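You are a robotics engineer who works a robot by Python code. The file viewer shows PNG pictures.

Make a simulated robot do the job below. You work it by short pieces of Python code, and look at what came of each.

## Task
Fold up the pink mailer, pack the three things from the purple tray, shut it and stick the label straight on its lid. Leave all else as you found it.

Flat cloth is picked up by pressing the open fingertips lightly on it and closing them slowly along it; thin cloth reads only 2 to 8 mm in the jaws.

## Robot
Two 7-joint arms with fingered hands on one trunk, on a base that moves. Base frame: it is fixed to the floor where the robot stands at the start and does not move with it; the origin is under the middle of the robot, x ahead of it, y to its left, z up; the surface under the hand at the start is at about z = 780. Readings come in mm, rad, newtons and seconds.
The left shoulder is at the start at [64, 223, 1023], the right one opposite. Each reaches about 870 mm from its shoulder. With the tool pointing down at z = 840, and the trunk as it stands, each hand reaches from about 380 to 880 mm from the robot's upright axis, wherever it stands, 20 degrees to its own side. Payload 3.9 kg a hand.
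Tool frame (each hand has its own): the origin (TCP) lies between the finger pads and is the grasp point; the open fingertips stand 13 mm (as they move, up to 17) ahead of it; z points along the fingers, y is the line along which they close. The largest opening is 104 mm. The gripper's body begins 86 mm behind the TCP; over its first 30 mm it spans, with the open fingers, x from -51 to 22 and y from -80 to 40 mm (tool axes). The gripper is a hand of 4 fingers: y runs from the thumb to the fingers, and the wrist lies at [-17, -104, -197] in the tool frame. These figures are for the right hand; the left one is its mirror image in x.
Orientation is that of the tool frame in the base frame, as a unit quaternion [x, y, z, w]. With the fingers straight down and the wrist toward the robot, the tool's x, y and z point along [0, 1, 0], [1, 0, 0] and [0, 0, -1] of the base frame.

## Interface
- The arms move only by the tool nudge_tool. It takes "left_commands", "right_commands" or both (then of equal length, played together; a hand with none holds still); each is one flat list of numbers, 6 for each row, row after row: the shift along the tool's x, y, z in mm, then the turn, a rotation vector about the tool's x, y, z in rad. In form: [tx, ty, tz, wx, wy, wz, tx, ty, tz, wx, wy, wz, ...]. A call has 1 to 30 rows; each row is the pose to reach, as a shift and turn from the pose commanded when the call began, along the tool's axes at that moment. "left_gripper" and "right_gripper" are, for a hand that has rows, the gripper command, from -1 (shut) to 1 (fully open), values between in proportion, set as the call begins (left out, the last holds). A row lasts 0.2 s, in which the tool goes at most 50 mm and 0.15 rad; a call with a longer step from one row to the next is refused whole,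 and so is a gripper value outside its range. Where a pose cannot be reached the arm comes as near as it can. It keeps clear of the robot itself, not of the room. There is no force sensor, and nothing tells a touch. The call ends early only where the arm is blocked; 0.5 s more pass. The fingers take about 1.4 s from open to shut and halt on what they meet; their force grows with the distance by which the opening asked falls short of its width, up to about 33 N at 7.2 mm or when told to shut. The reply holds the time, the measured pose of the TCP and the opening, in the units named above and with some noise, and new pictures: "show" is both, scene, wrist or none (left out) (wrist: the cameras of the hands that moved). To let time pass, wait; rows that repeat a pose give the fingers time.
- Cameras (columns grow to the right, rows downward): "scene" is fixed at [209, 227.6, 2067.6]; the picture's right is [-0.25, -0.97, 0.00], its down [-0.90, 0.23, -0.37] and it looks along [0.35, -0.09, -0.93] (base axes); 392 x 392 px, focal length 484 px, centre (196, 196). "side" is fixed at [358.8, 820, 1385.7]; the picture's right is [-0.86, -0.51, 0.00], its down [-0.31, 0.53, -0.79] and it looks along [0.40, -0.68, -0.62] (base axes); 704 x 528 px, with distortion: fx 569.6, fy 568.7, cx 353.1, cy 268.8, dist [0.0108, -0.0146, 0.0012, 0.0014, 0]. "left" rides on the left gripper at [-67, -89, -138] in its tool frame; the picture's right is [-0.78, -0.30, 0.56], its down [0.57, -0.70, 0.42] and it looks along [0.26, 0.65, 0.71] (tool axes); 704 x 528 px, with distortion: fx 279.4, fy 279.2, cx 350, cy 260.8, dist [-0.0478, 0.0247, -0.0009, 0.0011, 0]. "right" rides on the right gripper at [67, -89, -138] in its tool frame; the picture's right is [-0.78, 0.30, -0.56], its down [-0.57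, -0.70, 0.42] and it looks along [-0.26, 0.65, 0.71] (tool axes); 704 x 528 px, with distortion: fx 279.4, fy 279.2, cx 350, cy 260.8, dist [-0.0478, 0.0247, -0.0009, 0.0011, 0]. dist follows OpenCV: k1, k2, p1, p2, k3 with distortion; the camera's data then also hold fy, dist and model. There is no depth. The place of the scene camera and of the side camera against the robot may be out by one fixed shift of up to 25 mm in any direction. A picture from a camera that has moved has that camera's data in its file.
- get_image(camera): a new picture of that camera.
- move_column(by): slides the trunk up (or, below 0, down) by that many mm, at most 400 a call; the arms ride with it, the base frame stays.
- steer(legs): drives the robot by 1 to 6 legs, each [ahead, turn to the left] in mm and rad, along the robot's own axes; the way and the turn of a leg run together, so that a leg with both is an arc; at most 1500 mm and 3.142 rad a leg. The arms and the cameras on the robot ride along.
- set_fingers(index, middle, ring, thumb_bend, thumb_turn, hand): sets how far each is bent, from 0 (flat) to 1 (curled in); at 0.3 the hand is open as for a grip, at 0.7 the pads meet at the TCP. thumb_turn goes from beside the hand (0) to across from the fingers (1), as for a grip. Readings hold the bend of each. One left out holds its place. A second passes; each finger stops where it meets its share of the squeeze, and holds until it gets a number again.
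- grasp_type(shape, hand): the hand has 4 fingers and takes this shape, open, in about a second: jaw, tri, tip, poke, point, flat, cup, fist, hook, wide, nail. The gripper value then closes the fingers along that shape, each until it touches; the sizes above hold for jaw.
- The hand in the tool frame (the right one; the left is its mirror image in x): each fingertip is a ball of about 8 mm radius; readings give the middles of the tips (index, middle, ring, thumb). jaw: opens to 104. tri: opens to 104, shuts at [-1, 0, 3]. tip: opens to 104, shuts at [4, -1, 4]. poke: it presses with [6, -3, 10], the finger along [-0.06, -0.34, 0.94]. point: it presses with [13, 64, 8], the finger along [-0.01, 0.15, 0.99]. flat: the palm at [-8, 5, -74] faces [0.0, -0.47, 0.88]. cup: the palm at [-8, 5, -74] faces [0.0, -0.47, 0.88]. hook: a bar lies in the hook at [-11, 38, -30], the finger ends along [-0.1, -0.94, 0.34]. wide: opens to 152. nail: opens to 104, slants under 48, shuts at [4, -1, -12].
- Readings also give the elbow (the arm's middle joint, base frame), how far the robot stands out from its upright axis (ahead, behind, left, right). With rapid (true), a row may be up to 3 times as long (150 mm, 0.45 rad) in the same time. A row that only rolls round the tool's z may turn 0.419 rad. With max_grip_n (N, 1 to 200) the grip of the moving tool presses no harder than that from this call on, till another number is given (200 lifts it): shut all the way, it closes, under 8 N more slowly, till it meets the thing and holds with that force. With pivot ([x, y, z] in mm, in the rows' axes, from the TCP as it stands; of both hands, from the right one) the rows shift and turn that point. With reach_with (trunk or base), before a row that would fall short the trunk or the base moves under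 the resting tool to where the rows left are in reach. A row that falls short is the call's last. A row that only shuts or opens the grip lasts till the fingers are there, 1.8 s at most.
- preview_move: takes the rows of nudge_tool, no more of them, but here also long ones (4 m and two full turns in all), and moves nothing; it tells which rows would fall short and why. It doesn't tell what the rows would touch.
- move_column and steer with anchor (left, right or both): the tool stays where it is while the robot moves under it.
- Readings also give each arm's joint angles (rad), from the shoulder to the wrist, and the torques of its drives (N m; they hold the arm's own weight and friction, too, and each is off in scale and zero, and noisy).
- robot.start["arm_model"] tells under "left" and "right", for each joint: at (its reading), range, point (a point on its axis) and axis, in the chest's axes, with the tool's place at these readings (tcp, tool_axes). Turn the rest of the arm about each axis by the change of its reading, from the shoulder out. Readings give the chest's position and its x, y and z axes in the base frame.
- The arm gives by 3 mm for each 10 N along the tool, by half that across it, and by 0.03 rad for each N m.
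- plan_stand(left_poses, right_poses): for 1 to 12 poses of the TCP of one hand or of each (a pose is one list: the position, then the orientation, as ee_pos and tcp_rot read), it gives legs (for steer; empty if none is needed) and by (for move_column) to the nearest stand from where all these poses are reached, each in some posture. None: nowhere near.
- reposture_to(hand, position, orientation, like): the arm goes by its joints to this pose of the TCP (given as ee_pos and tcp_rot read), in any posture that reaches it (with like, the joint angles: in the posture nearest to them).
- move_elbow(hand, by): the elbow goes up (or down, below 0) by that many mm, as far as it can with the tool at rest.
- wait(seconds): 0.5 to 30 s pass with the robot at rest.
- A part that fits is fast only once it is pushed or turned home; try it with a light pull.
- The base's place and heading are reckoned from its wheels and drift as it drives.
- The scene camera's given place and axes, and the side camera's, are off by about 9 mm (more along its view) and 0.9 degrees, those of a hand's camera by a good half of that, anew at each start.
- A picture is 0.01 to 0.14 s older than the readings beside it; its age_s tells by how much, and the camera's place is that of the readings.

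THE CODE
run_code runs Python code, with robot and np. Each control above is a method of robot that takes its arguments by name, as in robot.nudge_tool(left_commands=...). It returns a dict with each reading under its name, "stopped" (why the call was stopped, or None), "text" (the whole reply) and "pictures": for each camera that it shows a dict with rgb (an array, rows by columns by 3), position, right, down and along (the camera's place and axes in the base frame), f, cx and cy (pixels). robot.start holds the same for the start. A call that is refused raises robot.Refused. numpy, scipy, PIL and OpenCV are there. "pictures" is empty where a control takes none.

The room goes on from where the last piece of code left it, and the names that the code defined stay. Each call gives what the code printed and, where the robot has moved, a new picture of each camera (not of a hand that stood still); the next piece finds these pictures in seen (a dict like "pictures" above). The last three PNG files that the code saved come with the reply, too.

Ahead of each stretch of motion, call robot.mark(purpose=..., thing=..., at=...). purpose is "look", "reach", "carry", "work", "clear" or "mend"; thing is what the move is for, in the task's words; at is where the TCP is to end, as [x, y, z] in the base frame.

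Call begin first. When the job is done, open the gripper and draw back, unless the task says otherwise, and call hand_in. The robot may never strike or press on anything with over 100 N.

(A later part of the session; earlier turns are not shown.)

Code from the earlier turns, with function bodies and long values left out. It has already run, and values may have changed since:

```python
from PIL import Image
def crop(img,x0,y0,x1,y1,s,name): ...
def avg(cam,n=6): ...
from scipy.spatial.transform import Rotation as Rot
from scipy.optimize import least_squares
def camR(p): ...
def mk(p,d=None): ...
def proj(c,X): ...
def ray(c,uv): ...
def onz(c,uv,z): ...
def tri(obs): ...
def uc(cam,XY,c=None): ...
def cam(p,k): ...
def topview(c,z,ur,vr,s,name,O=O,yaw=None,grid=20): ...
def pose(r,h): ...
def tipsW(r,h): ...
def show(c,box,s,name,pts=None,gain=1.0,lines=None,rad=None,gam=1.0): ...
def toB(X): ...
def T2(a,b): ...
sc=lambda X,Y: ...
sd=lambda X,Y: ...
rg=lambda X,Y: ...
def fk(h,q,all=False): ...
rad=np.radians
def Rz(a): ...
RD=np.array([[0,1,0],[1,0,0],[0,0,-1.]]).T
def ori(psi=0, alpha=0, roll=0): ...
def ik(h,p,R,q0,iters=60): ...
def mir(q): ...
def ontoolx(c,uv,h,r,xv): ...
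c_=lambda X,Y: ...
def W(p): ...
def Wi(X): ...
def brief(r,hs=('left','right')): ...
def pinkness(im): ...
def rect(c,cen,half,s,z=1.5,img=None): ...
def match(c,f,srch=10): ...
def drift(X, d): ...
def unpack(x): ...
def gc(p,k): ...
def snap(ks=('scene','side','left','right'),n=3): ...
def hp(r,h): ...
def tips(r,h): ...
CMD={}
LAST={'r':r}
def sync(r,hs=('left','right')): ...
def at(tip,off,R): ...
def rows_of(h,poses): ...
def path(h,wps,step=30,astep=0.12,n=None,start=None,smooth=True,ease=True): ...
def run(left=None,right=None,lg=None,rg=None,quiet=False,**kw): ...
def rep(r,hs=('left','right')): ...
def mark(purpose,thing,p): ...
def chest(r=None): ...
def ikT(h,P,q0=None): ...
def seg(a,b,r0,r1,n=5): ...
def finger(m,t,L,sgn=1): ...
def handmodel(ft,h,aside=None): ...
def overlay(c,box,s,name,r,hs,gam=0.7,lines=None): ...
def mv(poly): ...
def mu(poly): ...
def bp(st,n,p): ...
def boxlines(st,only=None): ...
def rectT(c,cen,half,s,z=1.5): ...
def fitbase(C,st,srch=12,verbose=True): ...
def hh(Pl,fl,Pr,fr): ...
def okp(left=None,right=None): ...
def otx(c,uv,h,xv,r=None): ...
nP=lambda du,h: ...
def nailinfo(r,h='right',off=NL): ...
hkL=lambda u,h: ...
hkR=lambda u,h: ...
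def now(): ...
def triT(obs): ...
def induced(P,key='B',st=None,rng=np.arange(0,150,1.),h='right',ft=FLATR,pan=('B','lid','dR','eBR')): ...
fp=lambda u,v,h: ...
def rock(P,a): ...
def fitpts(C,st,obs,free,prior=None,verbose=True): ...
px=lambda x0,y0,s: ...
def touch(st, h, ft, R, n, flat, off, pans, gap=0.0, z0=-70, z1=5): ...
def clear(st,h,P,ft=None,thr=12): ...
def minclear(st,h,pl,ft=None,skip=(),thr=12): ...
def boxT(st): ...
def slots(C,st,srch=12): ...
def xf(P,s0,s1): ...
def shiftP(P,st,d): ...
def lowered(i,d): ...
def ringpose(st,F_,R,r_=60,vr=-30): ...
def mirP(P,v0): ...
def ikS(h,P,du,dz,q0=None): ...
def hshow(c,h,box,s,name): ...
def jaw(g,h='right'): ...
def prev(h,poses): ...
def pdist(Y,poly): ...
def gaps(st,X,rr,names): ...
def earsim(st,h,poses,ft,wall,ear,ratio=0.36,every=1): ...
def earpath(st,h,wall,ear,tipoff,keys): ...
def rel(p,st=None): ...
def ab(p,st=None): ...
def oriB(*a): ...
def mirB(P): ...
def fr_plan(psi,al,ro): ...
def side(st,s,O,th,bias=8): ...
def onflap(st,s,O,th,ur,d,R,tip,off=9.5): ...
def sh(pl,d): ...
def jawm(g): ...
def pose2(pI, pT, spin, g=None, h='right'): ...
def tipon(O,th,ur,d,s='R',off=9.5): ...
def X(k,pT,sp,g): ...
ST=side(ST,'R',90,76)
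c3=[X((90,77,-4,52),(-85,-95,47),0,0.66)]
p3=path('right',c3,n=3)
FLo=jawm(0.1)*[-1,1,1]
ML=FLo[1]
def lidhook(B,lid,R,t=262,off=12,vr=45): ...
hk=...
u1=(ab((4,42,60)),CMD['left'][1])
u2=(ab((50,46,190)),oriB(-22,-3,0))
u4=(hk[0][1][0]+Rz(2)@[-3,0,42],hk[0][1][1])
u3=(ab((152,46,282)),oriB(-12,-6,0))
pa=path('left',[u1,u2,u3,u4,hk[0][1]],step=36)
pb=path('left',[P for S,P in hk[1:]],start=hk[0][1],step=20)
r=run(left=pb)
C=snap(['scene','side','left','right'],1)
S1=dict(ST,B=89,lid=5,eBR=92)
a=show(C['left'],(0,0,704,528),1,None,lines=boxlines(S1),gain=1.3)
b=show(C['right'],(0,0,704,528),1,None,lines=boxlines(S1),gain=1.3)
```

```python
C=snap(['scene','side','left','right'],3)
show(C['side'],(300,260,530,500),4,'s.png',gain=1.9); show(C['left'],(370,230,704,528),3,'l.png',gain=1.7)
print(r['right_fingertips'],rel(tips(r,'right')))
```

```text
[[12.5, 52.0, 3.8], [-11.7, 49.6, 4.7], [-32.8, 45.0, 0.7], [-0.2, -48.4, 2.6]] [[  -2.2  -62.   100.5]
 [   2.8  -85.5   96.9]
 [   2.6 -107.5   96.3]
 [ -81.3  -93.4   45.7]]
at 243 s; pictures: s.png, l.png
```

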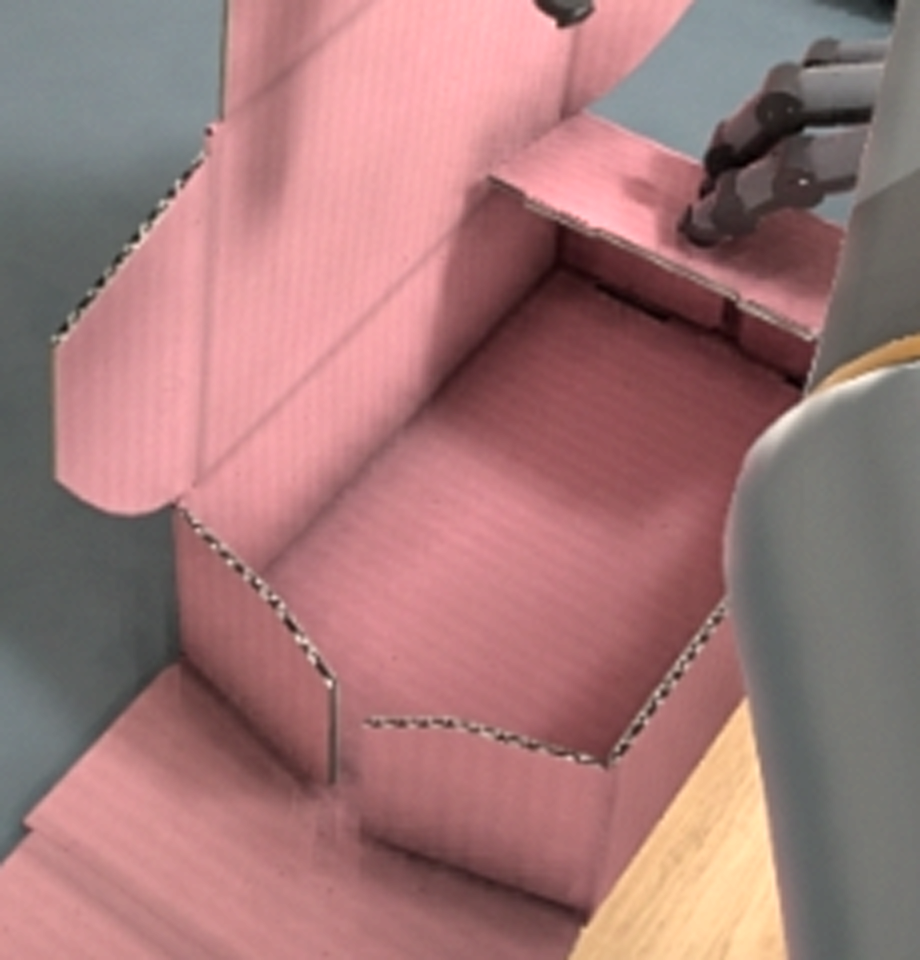

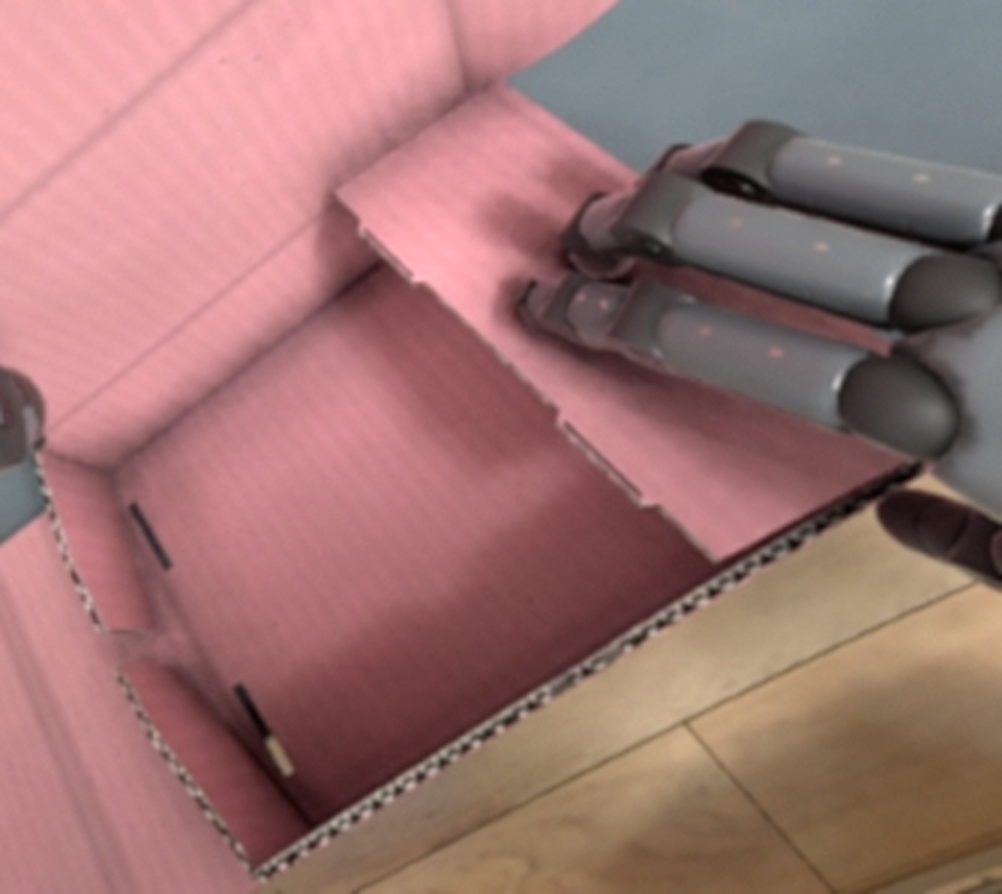

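```python
ST=dict(ST,B=89,lid=5,F=89,eBR=90,eFR=90,eFL=80,eBL=82)
def X(k,pT,sp,g,bias=(-1.5,0.5,-2)):
    pI,S=tipon(*k,off=10.5); P,g_,ft=pose2(pI,pT,sp,g=g); e=rel(P[0]+P[1]@ft[3])-pT
    print(k,'idx',rel(P[0]+P[1]@ft[0]),'th',rel(P[0]+P[1]@ft[3]),'gfit',round(pose2(pI,pT,sp)[1],2),clear(S,'right',P,ft,6)); return (P[0]+bias,P[1])
c1=[X((90,88,-3,51),(-86,-95,46),-8,0.6),X((90,99,-3,50),(-86,-95,44),-16,0.6)]
c2=[X((90,108,-3,49),(-86,-95,44),-23,0.5),X((90,118,-3,48),(-86,-95,42),-31,0.5)]
p1=path('right',c1,step=7,astep=0.09); p2=path('right',c2,start=c1[-1],step=7,astep=0.09); print(len(p1),len(p2),hh(CMD['left'],FLo,c2[-1],jawm(.5)))
print(okp(right=p1+p2))
```

```text
(90, 88, -3, 51) idx [ -3.  -61.9  90.6] th [-86.2 -95.1  45.9] gfit 0.59 {'F': (1.9, 't10', 'out'), 'iR': (1.0, 'i11', 'out')}
(90, 99, -3, 50) idx [ -3.  -61.1  80.3] th [-88.9 -96.2  42.7] gfit 0.53 {'F': (4.7, 't10', 'out'), 'iR': (1.0, 'i11', 'out')}
(90, 108, -3, 49) idx [ -3.  -62.   72.1] th [-87.2 -95.5  43.6] gfit 0.47 {'F': (2.9, 't10', 'out'), 'iR': (1.0, 'i11', 'out')}
(90, 118, -3, 48) idx [ -3.  -64.2  63.5] th [-89.5 -96.3  41.1] gfit 0.42 {'F': (5.3, 't10', 'out'), 'tR': (6.0, 'r11', 'out'), 'iR': (1.0, 'm11', 'out')}
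5 5 (146, 't10', 'palm')
True
at 243 s; pictures: scene, side
```

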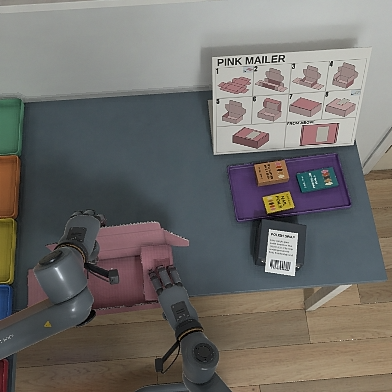

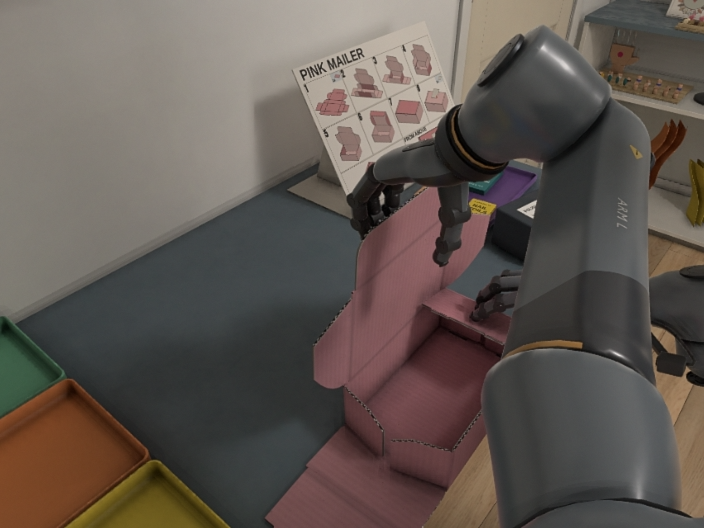

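```python
c1=[X((90,88,-3,51),(-86,-95,46),-8,0.58),X((90,99,-3,50),(-86,-95,44),-16,0.58)]
c2=[X((90,108,-3,49),(-86,-95,44),-23,0.46),X((90,118,-3,48),(-86,-95,42),-31,0.46)]
p1=path('right',c1,step=7,astep=0.09); p2=path('right',c2,start=c1[-1],step=7,astep=0.09)
mark('work','pink mailer: right inner wall down over the ears',c2[-1][0])
r=run(right=p1,rg=0.58); print(rel(tips(r,'right'))); r=run(right=p2,rg=0.46); print(r['right_fingertips'],rel(tips(r,'right')))
C=snap(['scene','side','left','right'],2); S1=side(ST,'R',90,116)
a=show(C['left'],(0,0,704,528),1,None,lines=boxlines(S1),gain=1.3); b=show(C['right'],(0,0,704,528),1,None,lines=boxlines(S1),gain=1.3)
Image.fromarray(np.hstack([a,b])).save('w.png'); show(C['side'],(300,260,530,500),4,'s.png',gain=1.9); show(C['left'],(370,230,704,528),3,'l.png',gain=1.7)
```

```text
(90, 88, -3, 51) idx [ -3.  -61.9  90.6] th [-85.4 -94.7  46.3] gfit 0.59 {'F': (1.0, 't10', 'out'), 'iR': (1.0, 'i11', 'out')}
(90, 99, -3, 50) idx [ -3.  -61.1  80.3] th [-88.  -95.8  43.1] gfit 0.53 {'F': (3.8, 't10', 'out'), 'iR': (1.0, 'i11', 'out')}
(90, 108, -3, 49) idx [ -3.  -62.   72.1] th [-85.4 -94.7  44.2] gfit 0.47 {'F': (1.1, 't10', 'out'), 'iR': (1.0, 'i11', 'out')}
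(90, 118, -3, 48) idx [ -3.  -64.2  63.5] th [-87.6 -95.6  41.6] gfit 0.42 {'F': (3.4, 't10', 'out'), 'iR': (1.0, 'm11', 'out')}
right tcp [-197.6  -86.5   65.2] err [ 1.  -1.4  1.9] aerr [ 0.2 -0.4 -0.1] gap 81.2 q [-15.  12. -51. 100. -64. -44.  61.] elb [-622. -350.  223.]
    tips [[-155.7, -62.9, 80.4], [-150.9, -83.6, 85.4], [-148.7, -105.4, 93.3], [-237.9, -100.3, 42.0]] bend [0.38, 0.39, 0.39, 0.39, 0.99]
[[  -3.3  -62.1   80.4]
 [   0.7  -82.9   85.4]
 [   2.2 -104.9   93.3]
 [ -86.8  -96.6   42. ]]
right tcp [-198.1  -86.7   56.8] err [ 0.6 -1.5  1.5] aerr [-0.2 -0.3  0.3] gap 47.5 q [ -3.   9. -61.  92. -61. -68.  55.] elb [-564. -335.  213.]
    tips [[-167.9, -69.4, 59.2], [-165.0, -88.5, 69.1], [-163.8, -105.2, 82.8], [-226.9, -97.2, 43.6]] bend [0.5, 0.5, 0.51, 0.54, 1.0]
[[10.6, 33.0, 3.8], [-11.1, 33.3, 4.3], [-32.3, 33.9, 0.0], [0.2, -33.3, 3.0]] [[ -15.8  -68.2   59.2]
 [ -13.5  -87.4   69.1]
 [ -13.  -104.1   82.8]
 [ -75.8  -94.    43.6]]
at 247 s; pictures: scene, right, side, w.png, s.png, l.png
```

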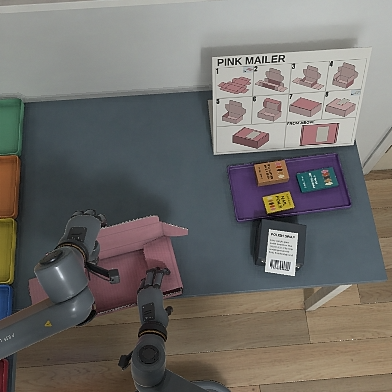

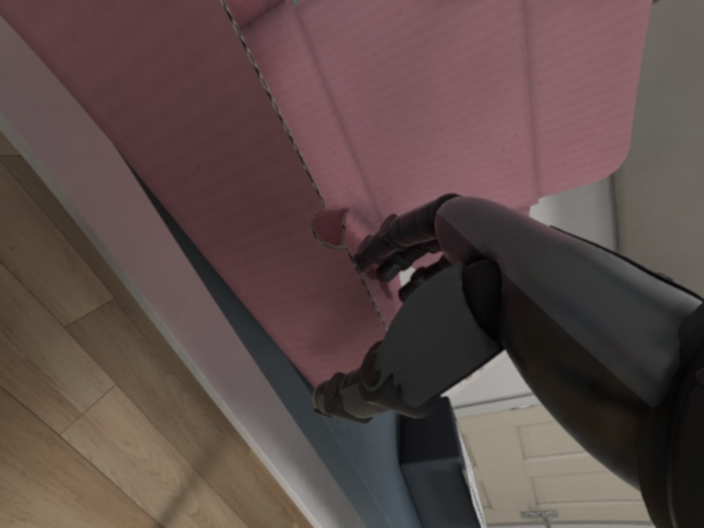

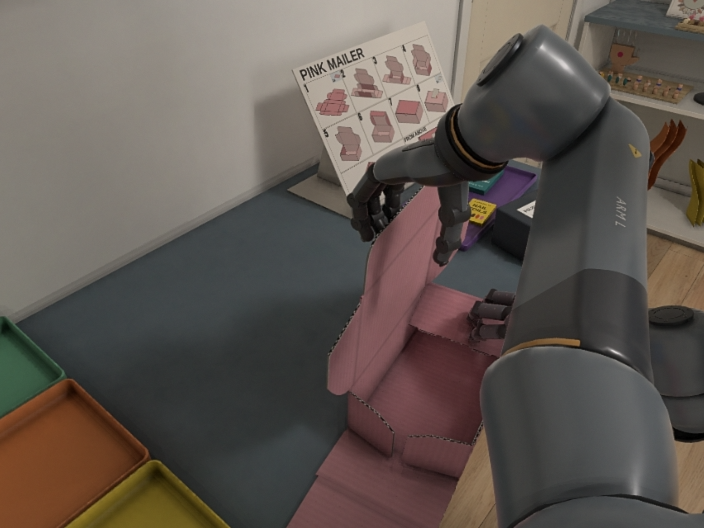

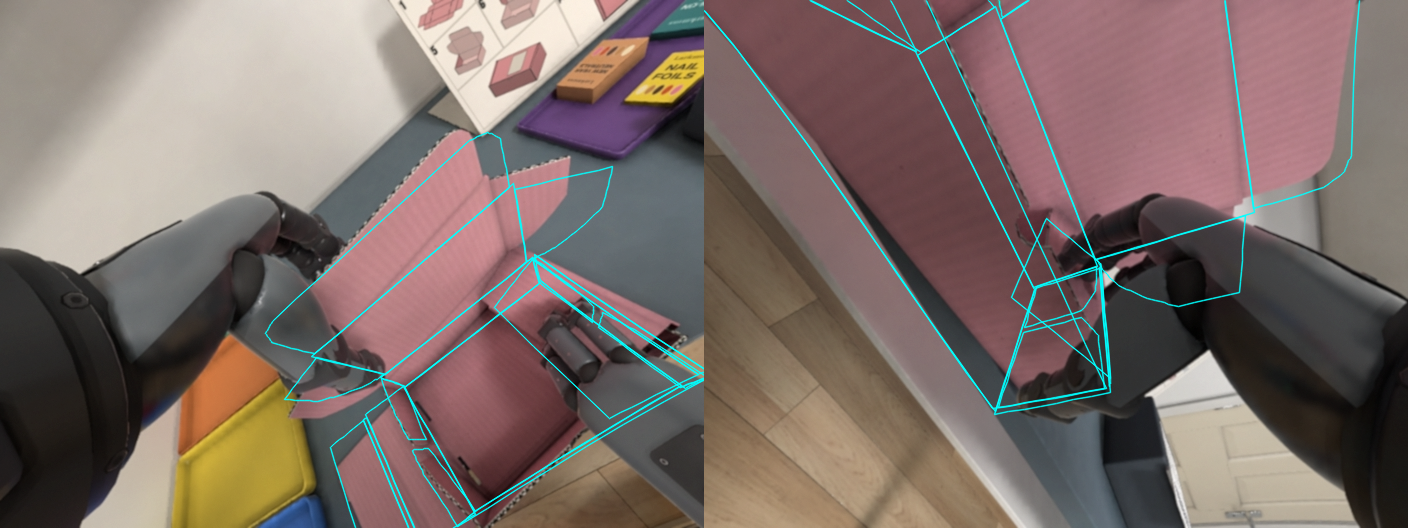

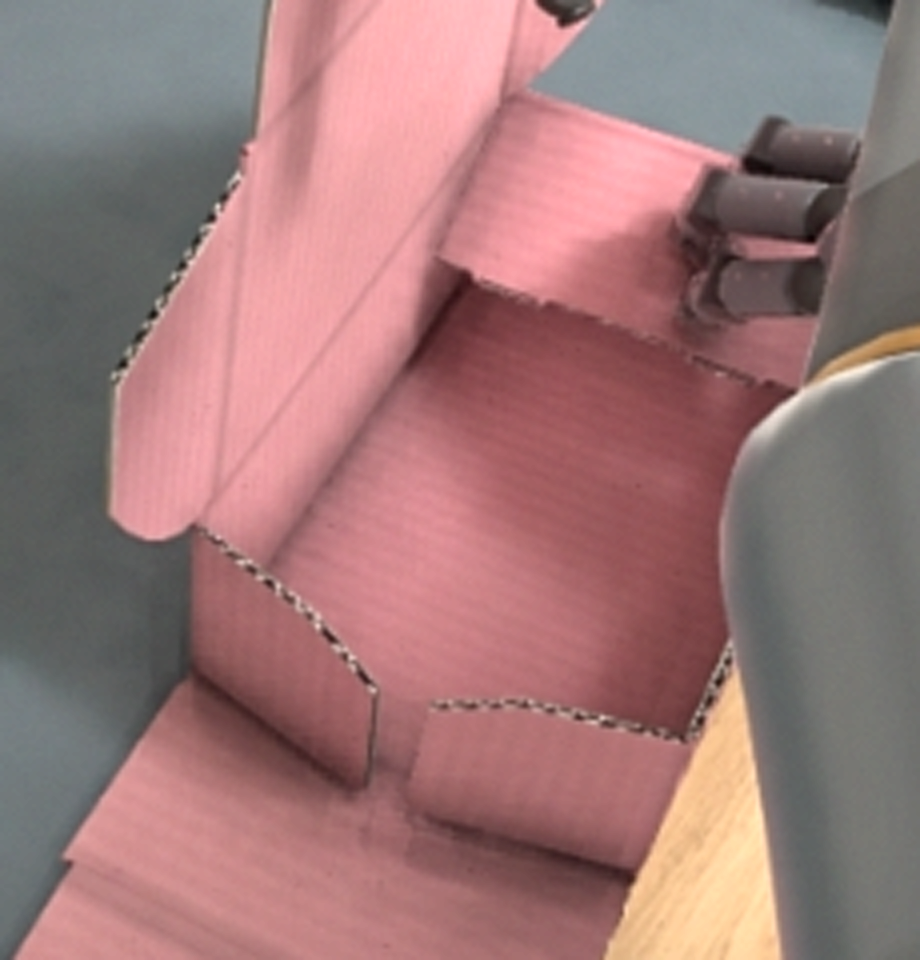

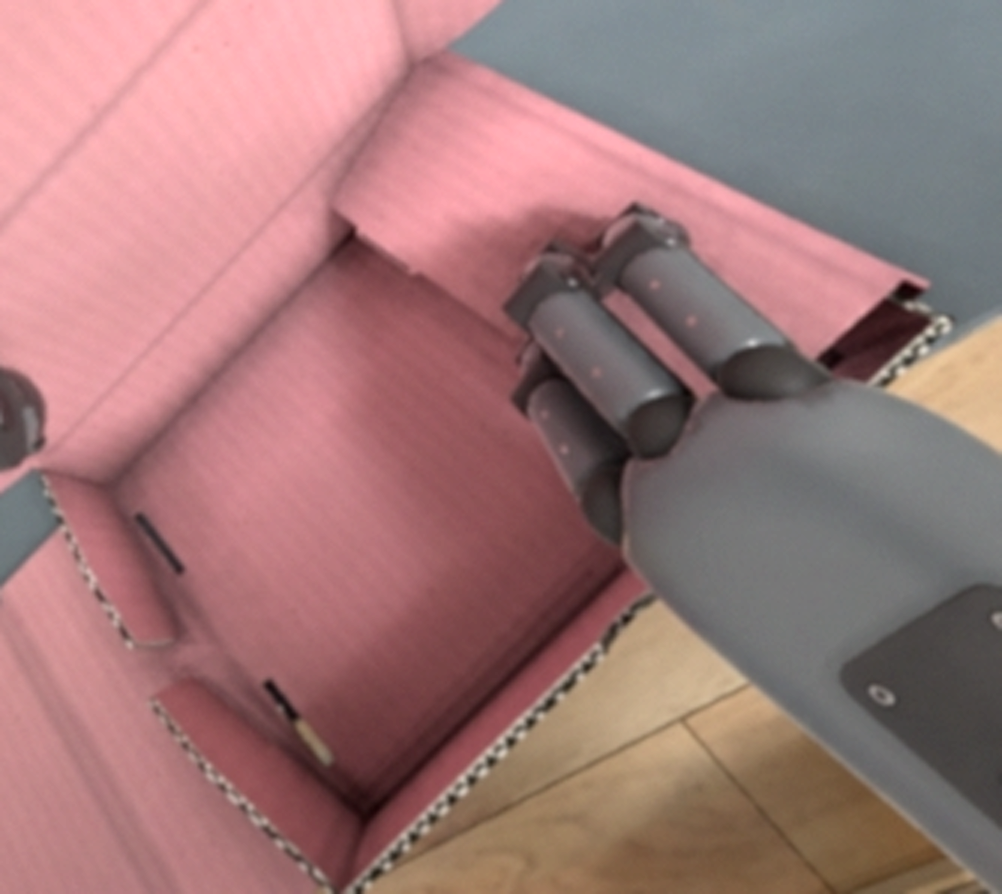

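```python
pl=px(370,230,3); ps=px(300,260,4)
obs=[('left','base',(39.3,112.1),pl(160,543)),('left','base',(-39.3,112.1),pl(298,722)),('left','iR',(68.5,-270),pl(335,209)),('left','oR',(-76,-192),pl(928,288)),('left','iR',(-72,-199),pl(900,283)),
('left','F',(-147,-115),pl(948,322)),('left','F',(-147,115),pl(342,890)),('left','eFL',(-130,185.5),pl(153,703)),('left','eBL',(130,185.5),pl(130,645)),('left','B',(147,115),pl(44,474)),
('side','iR',(68.5,-270),ps(437,258)),('side','eBL',(130,185.5),ps(375,688)),('side','eFL',(-130,185.5),ps(430,706)),('side','F',(-147,115),ps(690,738)),('side','oL',(76,192),ps(64,860)),('side','B',(147,115),ps(198,528)),('side','iR',(72,-199),ps(510,100)),('side','lid',(292,105),ps(243,160))]
S1=fitpts(C,dict(side(ST,'R',88,120),yaw=9,u=-148,F=82),obs,['u','v','yaw','oR','tR','iR','F','B','lid','eFL','eBL'],prior={'tR':10,'iR':15})
a=show(C['left'],(0,0,704,528),1,None,lines=boxlines(S1),gain=1.3); b=show(C['right'],(0,0,704,528),1,None,lines=boxlines(S1),gain=1.3)
Image.fromarray(np.hstack([a,b])).save('w.png')
print(rel(tips(r,'right'),S1),clear(S1,'right',hp(r,'right'))); print(r['text'][:1500])
```

```text
{'u': -142.6, 'v': -5.8, 'yaw': 10.9, 'oR': 87.7, 'tR': 65.1, 'iR': 53.7, 'F': 83.9, 'B': 91.0, 'lid': 3.5, 'eFL': 74.9, 'eBL': 77.1} res [1.2 0.9 1.7 2.  2.8 0.6 6.5 1.1 2.8 3.5 0.7 0.5 1.4 1.1 0.9 1.7 3.6 2.4]
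[[ -36.9  -57.7   59.2]
 [ -37.7  -77.    69.1]
 [ -39.7  -93.6   82.8]
 [-100.1  -73.9   43.6]] {'F': (11.8, 't10', 'out'), 'iR': (-0.1, 'i11', 'out')}
time_s: 246.4
left_ee_pos: [556.8, 343.9, 1044.7]
left_tcp_rot: [0.794, 0.607, 0.014, 0.018]
left_finger_gap: 57.1
left_shape: jaw
left_bend: [0.48, 0.48, 0.48, 0.48, 1.0]
left_fingertips: [[-9.3, 37.5, 3.2], [11.1, 36.0, 3.8], [32.3, 35.8, 0.3], [-0.9, -36.8, 2.8]]
left_joint angles: [0.592, 1.072, -0.824, 2.34, 0.532, -1.379, 1.147]
left_joint torques: [13.19, 8.17, 10.55, 6.01, -1.64, 0.13, 0.02]
left_elbow: [315.8, 706.7, 1172.8]
right_ee_pos: [455.8, 232.4, 836.4]
right_tcp_rot: [0.656, 0.694, -0.048, 0.294]
right_finger_gap: 47.5
right_shape: jaw
right_bend: [0.5, 0.5, 0.51, 0.54, 1.0]
right_fingertips: [[10.6, 33.0, 3.8], [-11.1, 33.3, 4.3], [-32.3, 33.9, 0.0], [0.2, -33.3, 3.0]]
right_joint angles: [-0.058, 0.161, -1.061, 1.607, -1.07, -1.192, 0.958]
right_joint torques: [4.7, -3.14, 2.11, 5.35, -0.85, 0.02, -0.13]
right_elbow: [54.2, 47.5, 992.9]
right joints allow a turn about the tool's z of: [0.698, -2.793]
trunk travel left (down, up): [-734.0, 206.0]
robot x, y, heading: [24.4, 298.5, -0.156]
stands out: [588.0, 236.0, 522.0, 313.0]
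chest position: [22.8, 297.6, 1281.2]
chest axes: [[0.9876, -0.1567, 0.0003], [0.1567, 0.9876, -0.0002], [-0.0002, 0.0003, 1.0]]
at 247 s; pictures: w.png
```

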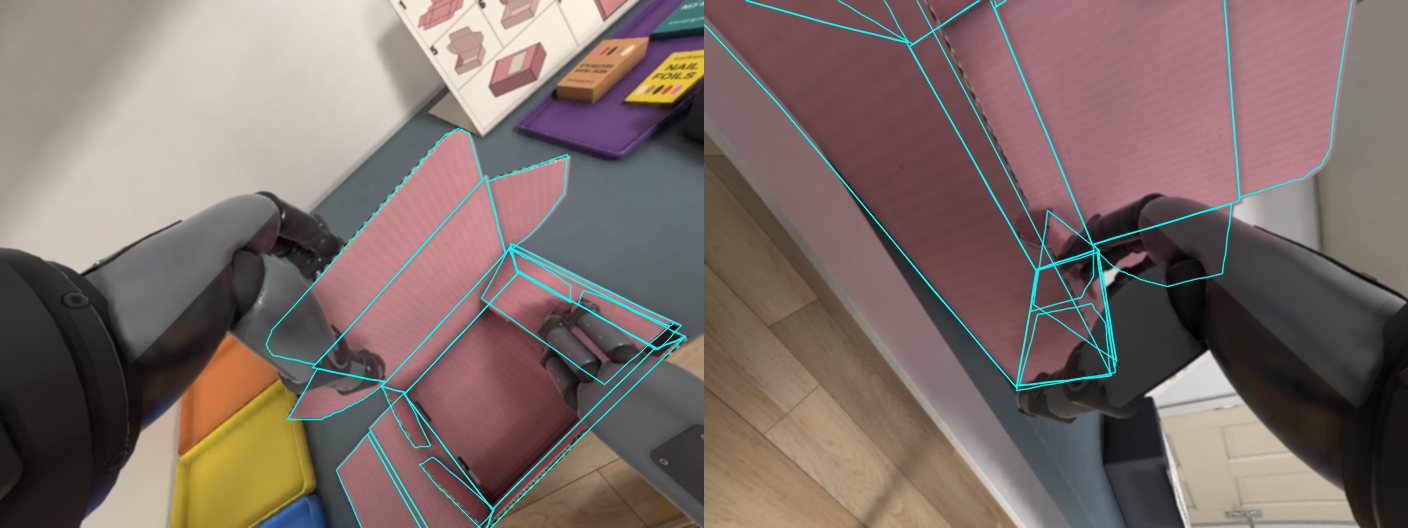

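```python
ST=dict(S1)
mark('work','pink mailer: thumb round to the right outer side',ab((-26,-100,55)))
r=robot.set_fingers(thumb_bend=0.24,hand='right'); LAST['r']=r; FP=np.array(r['right_fingertips']); print(FP,r['right_bend'],rel(tips(r,'right')))
P0=CMD['right']; I0=P0[0]+P0[1]@FP[0]; Tm=boxT(ST); nI=-Tm['iR'][0][:,2]; print('I normal',nI@Rz(ST['yaw']))
def pivpose(psi,hT,lift=1.5,pI=None):
    pI=I0 if pI is None else pI
    def f(x):
        R=oriB(psi,x[0],x[1]); tp=(FP-FP[0])@R.T
        return [pI[2]+tp[3,2]-hT,min(tp[1]@nI-0.7*lift,tp[2]@nI-lift)]
    so=least_squares(f,[10,-20*np.cos(rad(psi))]); return at(pI,FP[0],oriB(psi,*so.x)),so.x
print('now',((FP-FP[0])@P0[1].T)@nI, Rot.from_matrix(Rz(-ST['yaw'])@P0[1]@RD.T).as_euler('ZXY',degrees=True))
pv=[]
for psi in (25,38,50,62,75,87):
    P,x=pivpose(psi,41); pv.append(P); print(psi,x.round(),rel(P[0]+FP@P[1].T).tolist(),clear(ST,'right',P,FP,14),hh(CMD['left'],FLo,P,FP)[0])
pr_=path('right',pv,step=15,astep=0.13); print(len(pr_),okp(right=pr_))
```

```text
[[ 11.7  48.    2.6]
 [-11.2  47.5   4.1]
 [-34.1  45.4   0.6]
 [ -1.8 -63.8  -0.3]] [0.39, 0.4, 0.41, 0.37, 0.99] [[ -22.6  -54.9   64. ]
 [ -23.8  -75.9   73.3]
 [ -28.2  -94.7   86.3]
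 [-129.7  -77.8   37.5]]
I normal [-0.   0.4  0.9]
now [  0.   -1.    2.1 -33.8] [ -3.7 -27.9 -20.9]
25 [ 19. -31.] [[-23.4, -53.2, 62.9], [-14.7, -71.7, 73.3], [-9.8, -89.6, 87.3], [-107.9, -124.4, 41.0]] {'iR': (5.2, 'i11', 'out')} 159
38 [ 18. -28.] [[-23.4, -53.2, 62.9], [-10.5, -69.7, 72.3], [-1.3, -86.5, 85.4], [-91.2, -140.4, 41.0]] {'F': (10.3, 't6', 'out'), 'eFR': (11.3, 't6', 'out'), 'oR': (13.8, 't8', 'out'), 'iR': (5.2, 'i11', 'out')} 163
50 [ 17. -25.] [[-23.4, -53.2, 62.9], [-6.9, -67.0, 70.9], [6.2, -82.0, 82.9], [-73.6, -151.6, 41.0]] {'F': (11.2, 't4', 'out'), 'eFR': (10.8, 't4', 'out'), 'oR': (8.1, 't4', 'out'), 'tR': (10.8, 't4', 'out'), 'iR': (5.2, 'i11', 'out')} 165
62 [ 16. -20.] [[-23.4, -53.2, 62.9], [-3.9, -63.6, 69.2], [12.8, -75.9, 79.7], [-54.4, -159.2, 41.0]] {'iR': (5.2, 'i11', 'out')} 165
75 [ 15. -14.] [[-23.4, -53.2, 62.9], [-1.6, -59.1, 67.0], [18.4, -67.5, 75.4], [-32.7, -163.3, 41.0]] {'iR': (5.2, 'i11', 'out')} 162
87 [14. -9.] [[-23.4, -53.2, 62.9], [-0.5, -54.5, 64.7], [21.5, -58.5, 70.9], [-12.2, -163.1, 41.0]] {'iR': (5.2, 'i11', 'out')} 154
15 True
at 248 s; pictures: scene, right, side
```

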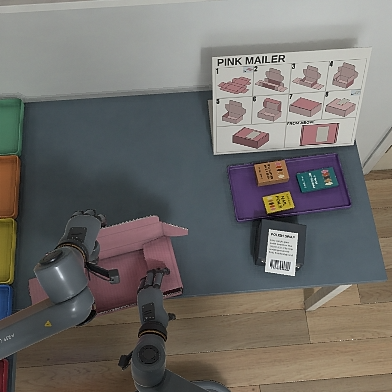

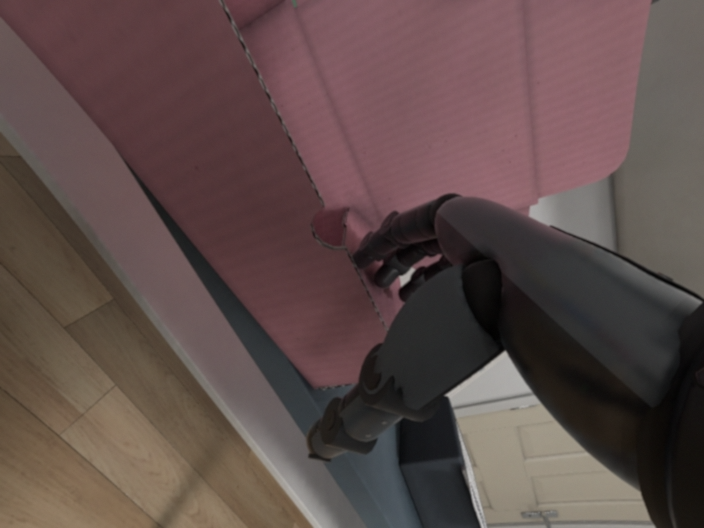

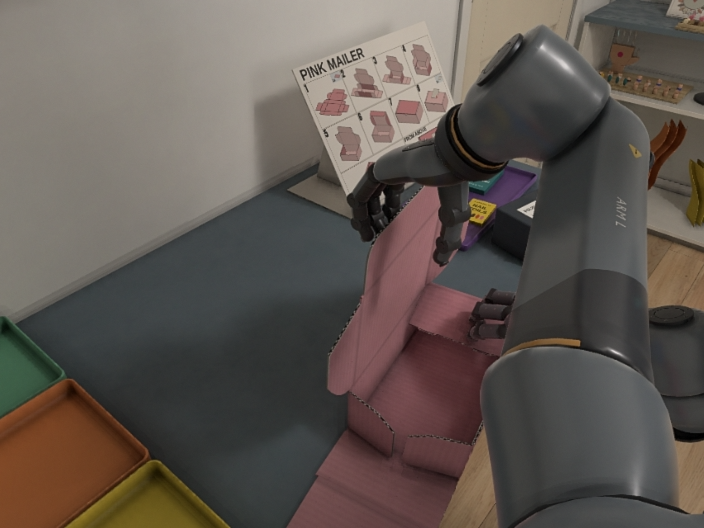

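```python
C=snap(['scene','side','left','right'],2)
ST=side(ST,'R',88,116,bias=8); 
show(C['left'],(370,230,704,528),3,'l.png',gain=1.7,lines=boxlines(ST,['oR','tR','iR','F'])); show(C['side'],(300,260,530,500),4,'s.png',gain=1.9,lines=boxlines(ST,['oR','tR','iR','F']))
print(clear(ST,'right',hp(r,'right')))
```

```text
{'iR': (2.7, 'm11', 'out')}
at 248 s; pictures: l.png, s.png
```

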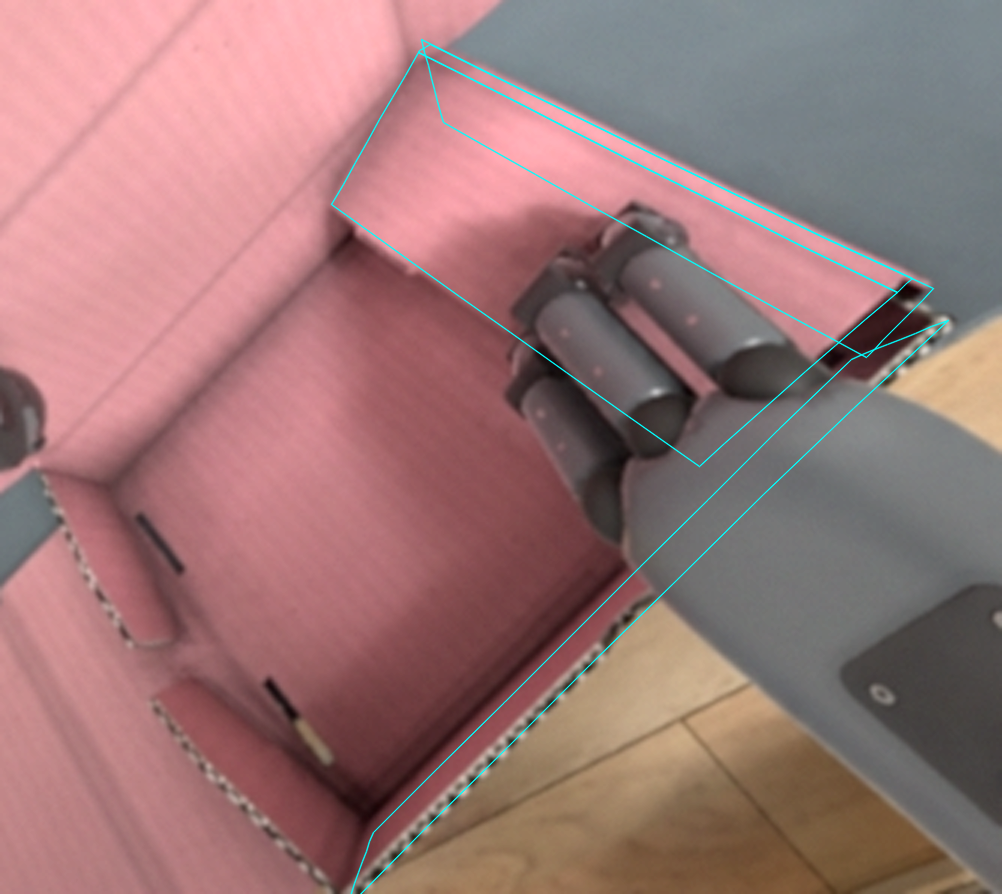

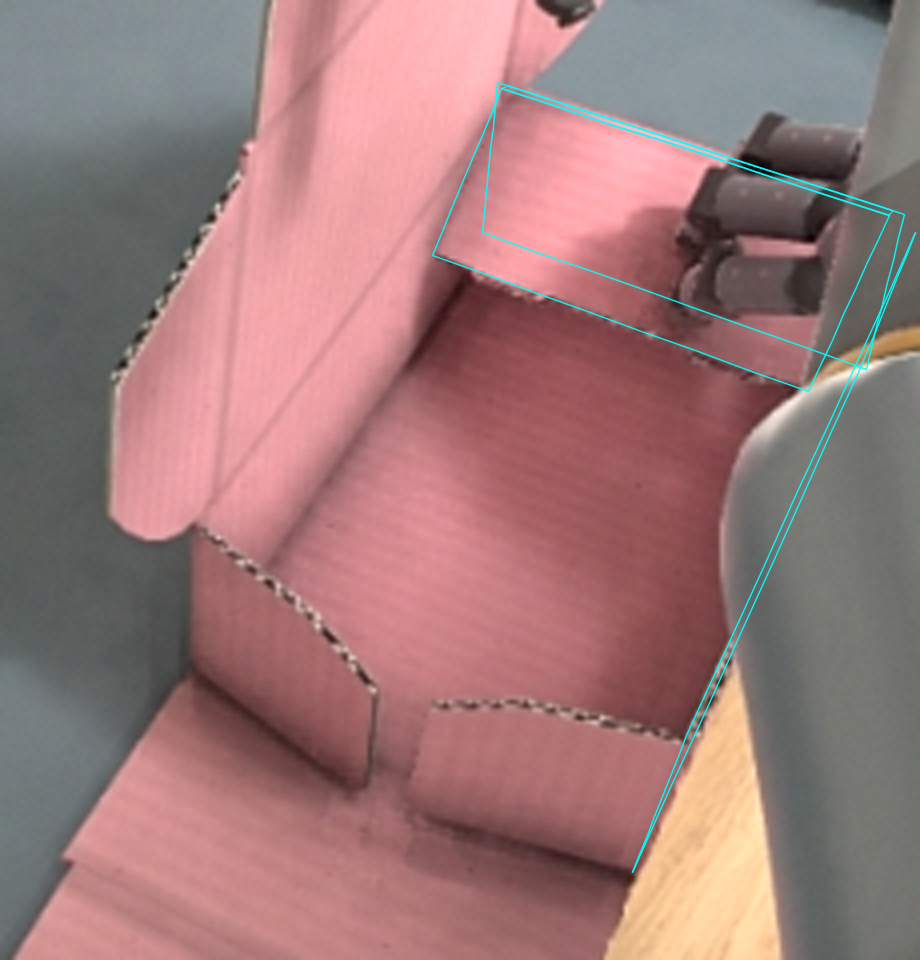

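```python
Tm=boxT(ST); nI=-Tm['iR'][0][:,2]; sI=Tm['iR'][0][:,1]; print(nI@Rz(ST['yaw']),sI@Rz(ST['yaw']))
pv=[]
for psi,s in ((14,.1),(27,.25),(40,.4),(52,.55),(64,.7),(76,.85),(88,1)):
    pI=I0-nI*(1.5+2.5*s)+sI*6*s
    P,x=pivpose(psi,40,lift=1.5*(1-s)-0.5*s,pI=pI); pv.append(P); print(psi,x.round(),rel(P[0]+FP@P[1].T).tolist(),clear(ST,'right',P,FP,14))
pr_=path('right',pv,step=18,astep=0.14); print(len(pr_))
if okp(right=pr_):
    r=run(right=pr_); print(r['right_fingertips'],rel(tips(r,'right')))
    C=snap(['scene','side','left','right'],2)
    show(C['left'],(370,230,704,528),3,'l.png',gain=1.7,lines=boxlines(ST,['oR','tR','iR','F'])); show(C['side'],(300,260,530,500),4,'s.png',gain=1.9,lines=boxlines(ST,['oR','tR','iR','F'])); show(C['right'],(0,0,704,528),1.5,'r.png',gain=1.5,lines=boxlines(ST,['oR','tR','iR','F','base']))
```

```text
[0.  0.4 0.9] [-0.  -0.9  0.4]
14 [ 18. -30.] [[-23.4, -54.4, 61.5], [-18.4, -74.5, 71.4], [-16.9, -93.3, 85.1], [-120.5, -107.2, 40.0]] {'iR': (0.7, 'i11', 'out')}
27 [ 18. -27.] [[-23.4, -55.4, 61.5], [-13.8, -74.2, 70.6], [-7.9, -92.6, 83.6], [-107.1, -127.6, 40.0]] {'iR': (0.3, 'i11', 'out')}
40 [ 17. -24.] [[-23.4, -56.4, 61.5], [-9.6, -72.9, 69.4], [0.9, -90.0, 81.3], [-90.3, -144.4, 40.0]] {'F': (11.2, 't6', 'out'), 'eFR': (11.6, 't6', 'out'), 'iR': (-0.1, 'i11', 'out')}
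52 [ 16. -20.] [[-23.4, -57.3, 61.6], [-6.0, -71.0, 67.9], [8.3, -86.0, 78.4], [-72.5, -156.4, 40.0]] {'oR': (11.5, 't4', 'out'), 'tR': (13.4, 't4', 'out'), 'iR': (-0.5, 'i11', 'out')}
64 [ 15. -15.] [[-23.4, -58.3, 61.6], [-3.2, -68.3, 66.1], [14.7, -80.3, 74.9], [-53.2, -164.8, 40.0]] {'iR': (-0.8, 'i11', 'out')}
76 [ 14. -10.] [[-23.4, -59.3, 61.6], [-1.2, -64.9, 64.0], [19.5, -73.1, 70.7], [-32.9, -169.4, 40.0]] {'iR': (-1.3, 'm11', 'out')}
88 [13. -4.] [[-23.4, -60.3, 61.6], [-0.4, -61.2, 61.7], [22.1, -64.8, 66.2], [-12.1, -170.2, 40.0]] {'iR': (-1.9, 'm11', 'out'), 'dR': (12.9, 'flange', 'in')}
15
right tcp [-134.8 -115.3   56.6] err [-0.1 -1.   2.5] aerr [ 0.3 -0.  -0. ] gap 98.8 q [  79.   42. -128.   84.   24.   31.   35.] elb [-277. -426.  482.]
    tips [[-154.0, -69.3, 63.7], [-131.5, -67.0, 64.5], [-108.7, -66.4, 69.0], [-121.7, -175.9, 43.0]] bend [0.39, 0.4, 0.41, 0.37, 0.99]
[[11.3, 48.9, 3.6], [-11.2, 47.5, 4.1], [-34.1, 45.4, 0.6], [-2.7, -63.4, -1.0]] [[ -23.2  -60.2   63.7]
 [  -0.8  -62.3   64.5]
 [  21.8  -65.9   69. ]
 [ -11.6 -171.    43. ]]
at 252 s; pictures: scene, right, side, l.png, s.png, r.png
```

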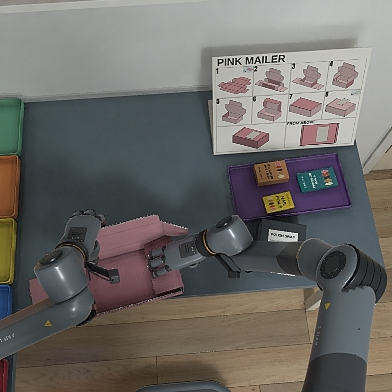

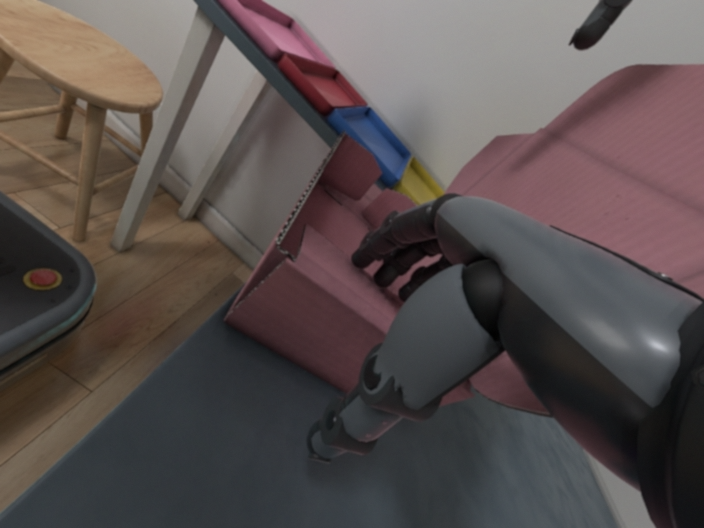

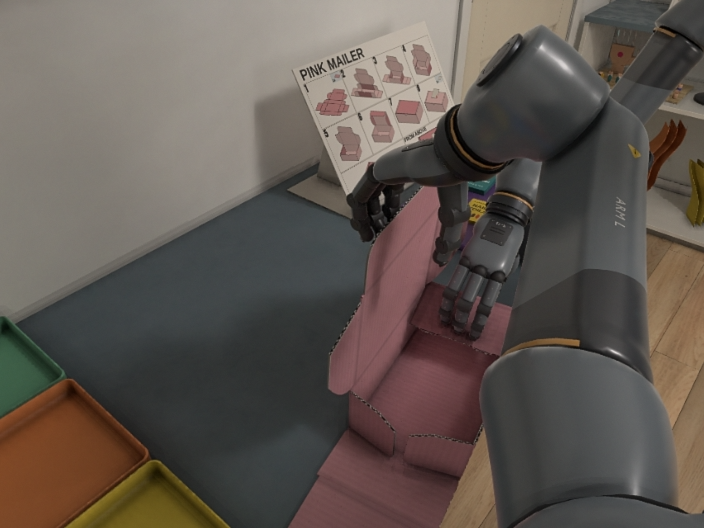

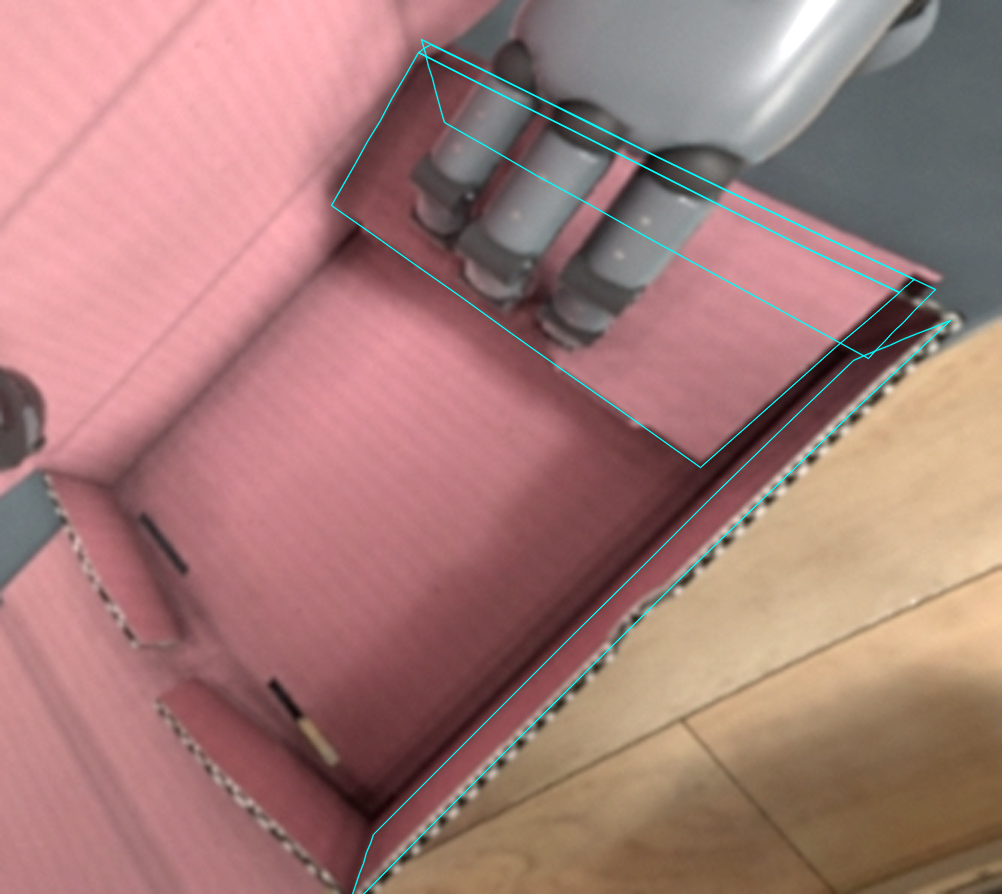

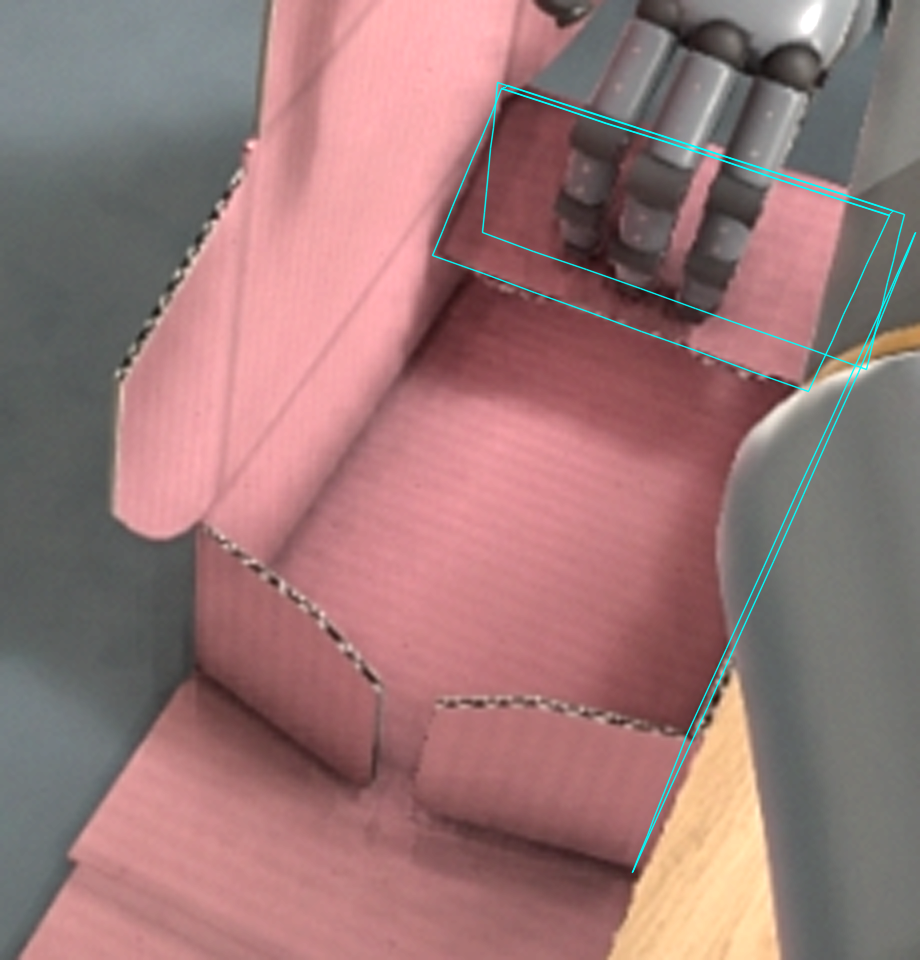

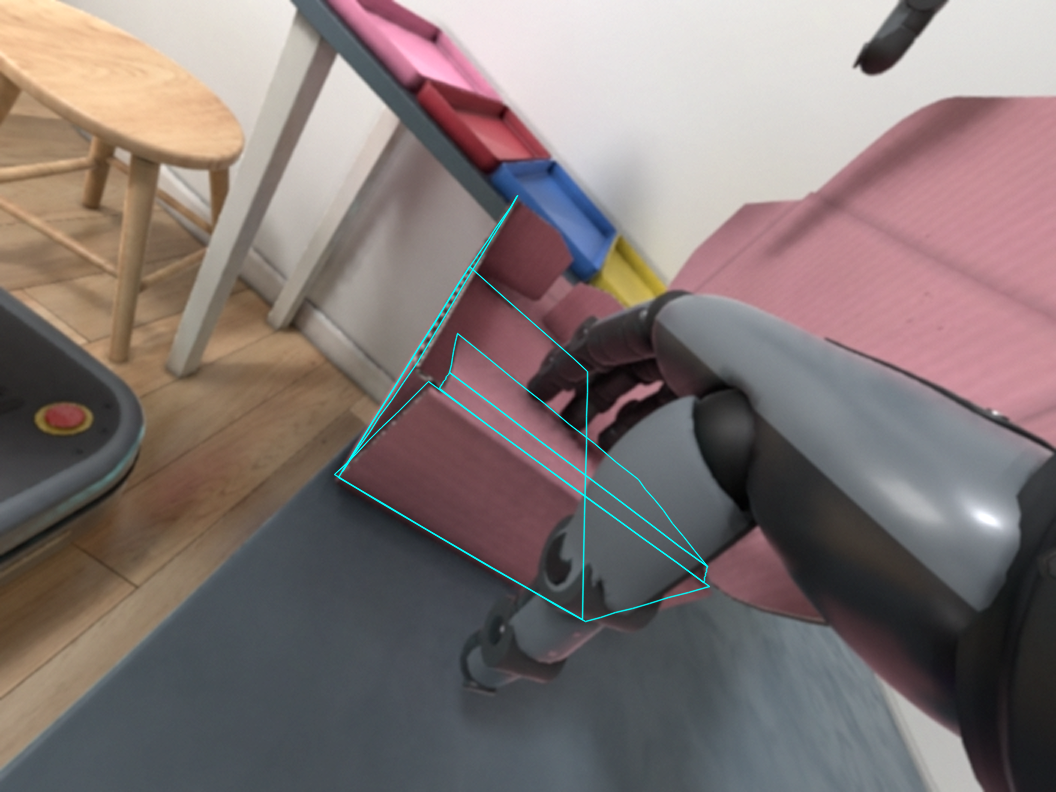

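```python
ST=dict(ST,v=ST['v']-1.2,oR=87)
print(rel(CMD['right'][0]),rel(hp(r,'right')[0]))
fin=(ab((-10,-114.5,35)),oriB(90,2,0)); ftf=jawm(-0.82)
print(clear(side(dict(ST,F=90),'R',90,180),'right',fin,ftf,12))
mark('work','pink mailer: right inner wall home',fin[0])
r=robot.set_fingers(thumb_bend=0.6,hand='right'); LAST['r']=r; print(r['right_fingertips'],r['right_bend'],rel(tips(r,'right')))
Bp=(CMD['right'][0]+Rz(ST['yaw'])@[0,-1.5,-8],oriB(89,12,-2))
r=run(right=path('right',[Bp],n=2)); print(r['right_fingertips'],rel(tips(r,'right')))
```

```text
[ -12.5 -106.8   54.1] [ -12.9 -107.8   56.6]
{'eFR': (3.5, 't10', 'out'), 'eBR': (3.7, 'r11', 'in'), 'oR': (0.5, 't10', 'out'), 'iR': (-0.3, 'r11', 'out'), 'dR': (-8.8, 'flange', 'in')}
[[11.3, 48.9, 3.6], [-11.2, 47.5, 4.1], [-34.1, 45.4, 0.6], [2.8, -22.0, 1.9]] [0.39, 0.4, 0.41, 0.54, 0.99] [[ -24.3  -61.1   62.8]
 [  -1.9  -63.1   63.6]
 [  20.6  -66.8   68.1]
 [ -17.3 -130.8   48.7]]
right tcp [-134.9 -117.5   48.3] err [-0.5 -1.8  2.2] aerr [ 0.2 -0.3 -0. ] gap 53.5 q [  80.   39. -130.   81.   24.   33.   37.] elb [-274. -414.  478.]
    tips [[-154.6, -71.7, 54.6], [-132.2, -69.0, 54.8], [-109.3, -67.9, 58.7], [-134.9, -137.5, 42.9]] bend [0.39, 0.4, 0.41, 0.59, 0.99]
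[[11.3, 48.9, 3.6], [-11.2, 47.5, 4.1], [-34.1, 45.4, 0.6], [3.7, -20.4, 1.0]] [[ -24.1  -61.2   54.6]
 [  -1.6  -62.9   54.8]
 [  21.1  -66.1   58.7]
 [ -17.2 -129.7   42.9]]
at 254 s; pictures: scene, right, side
```

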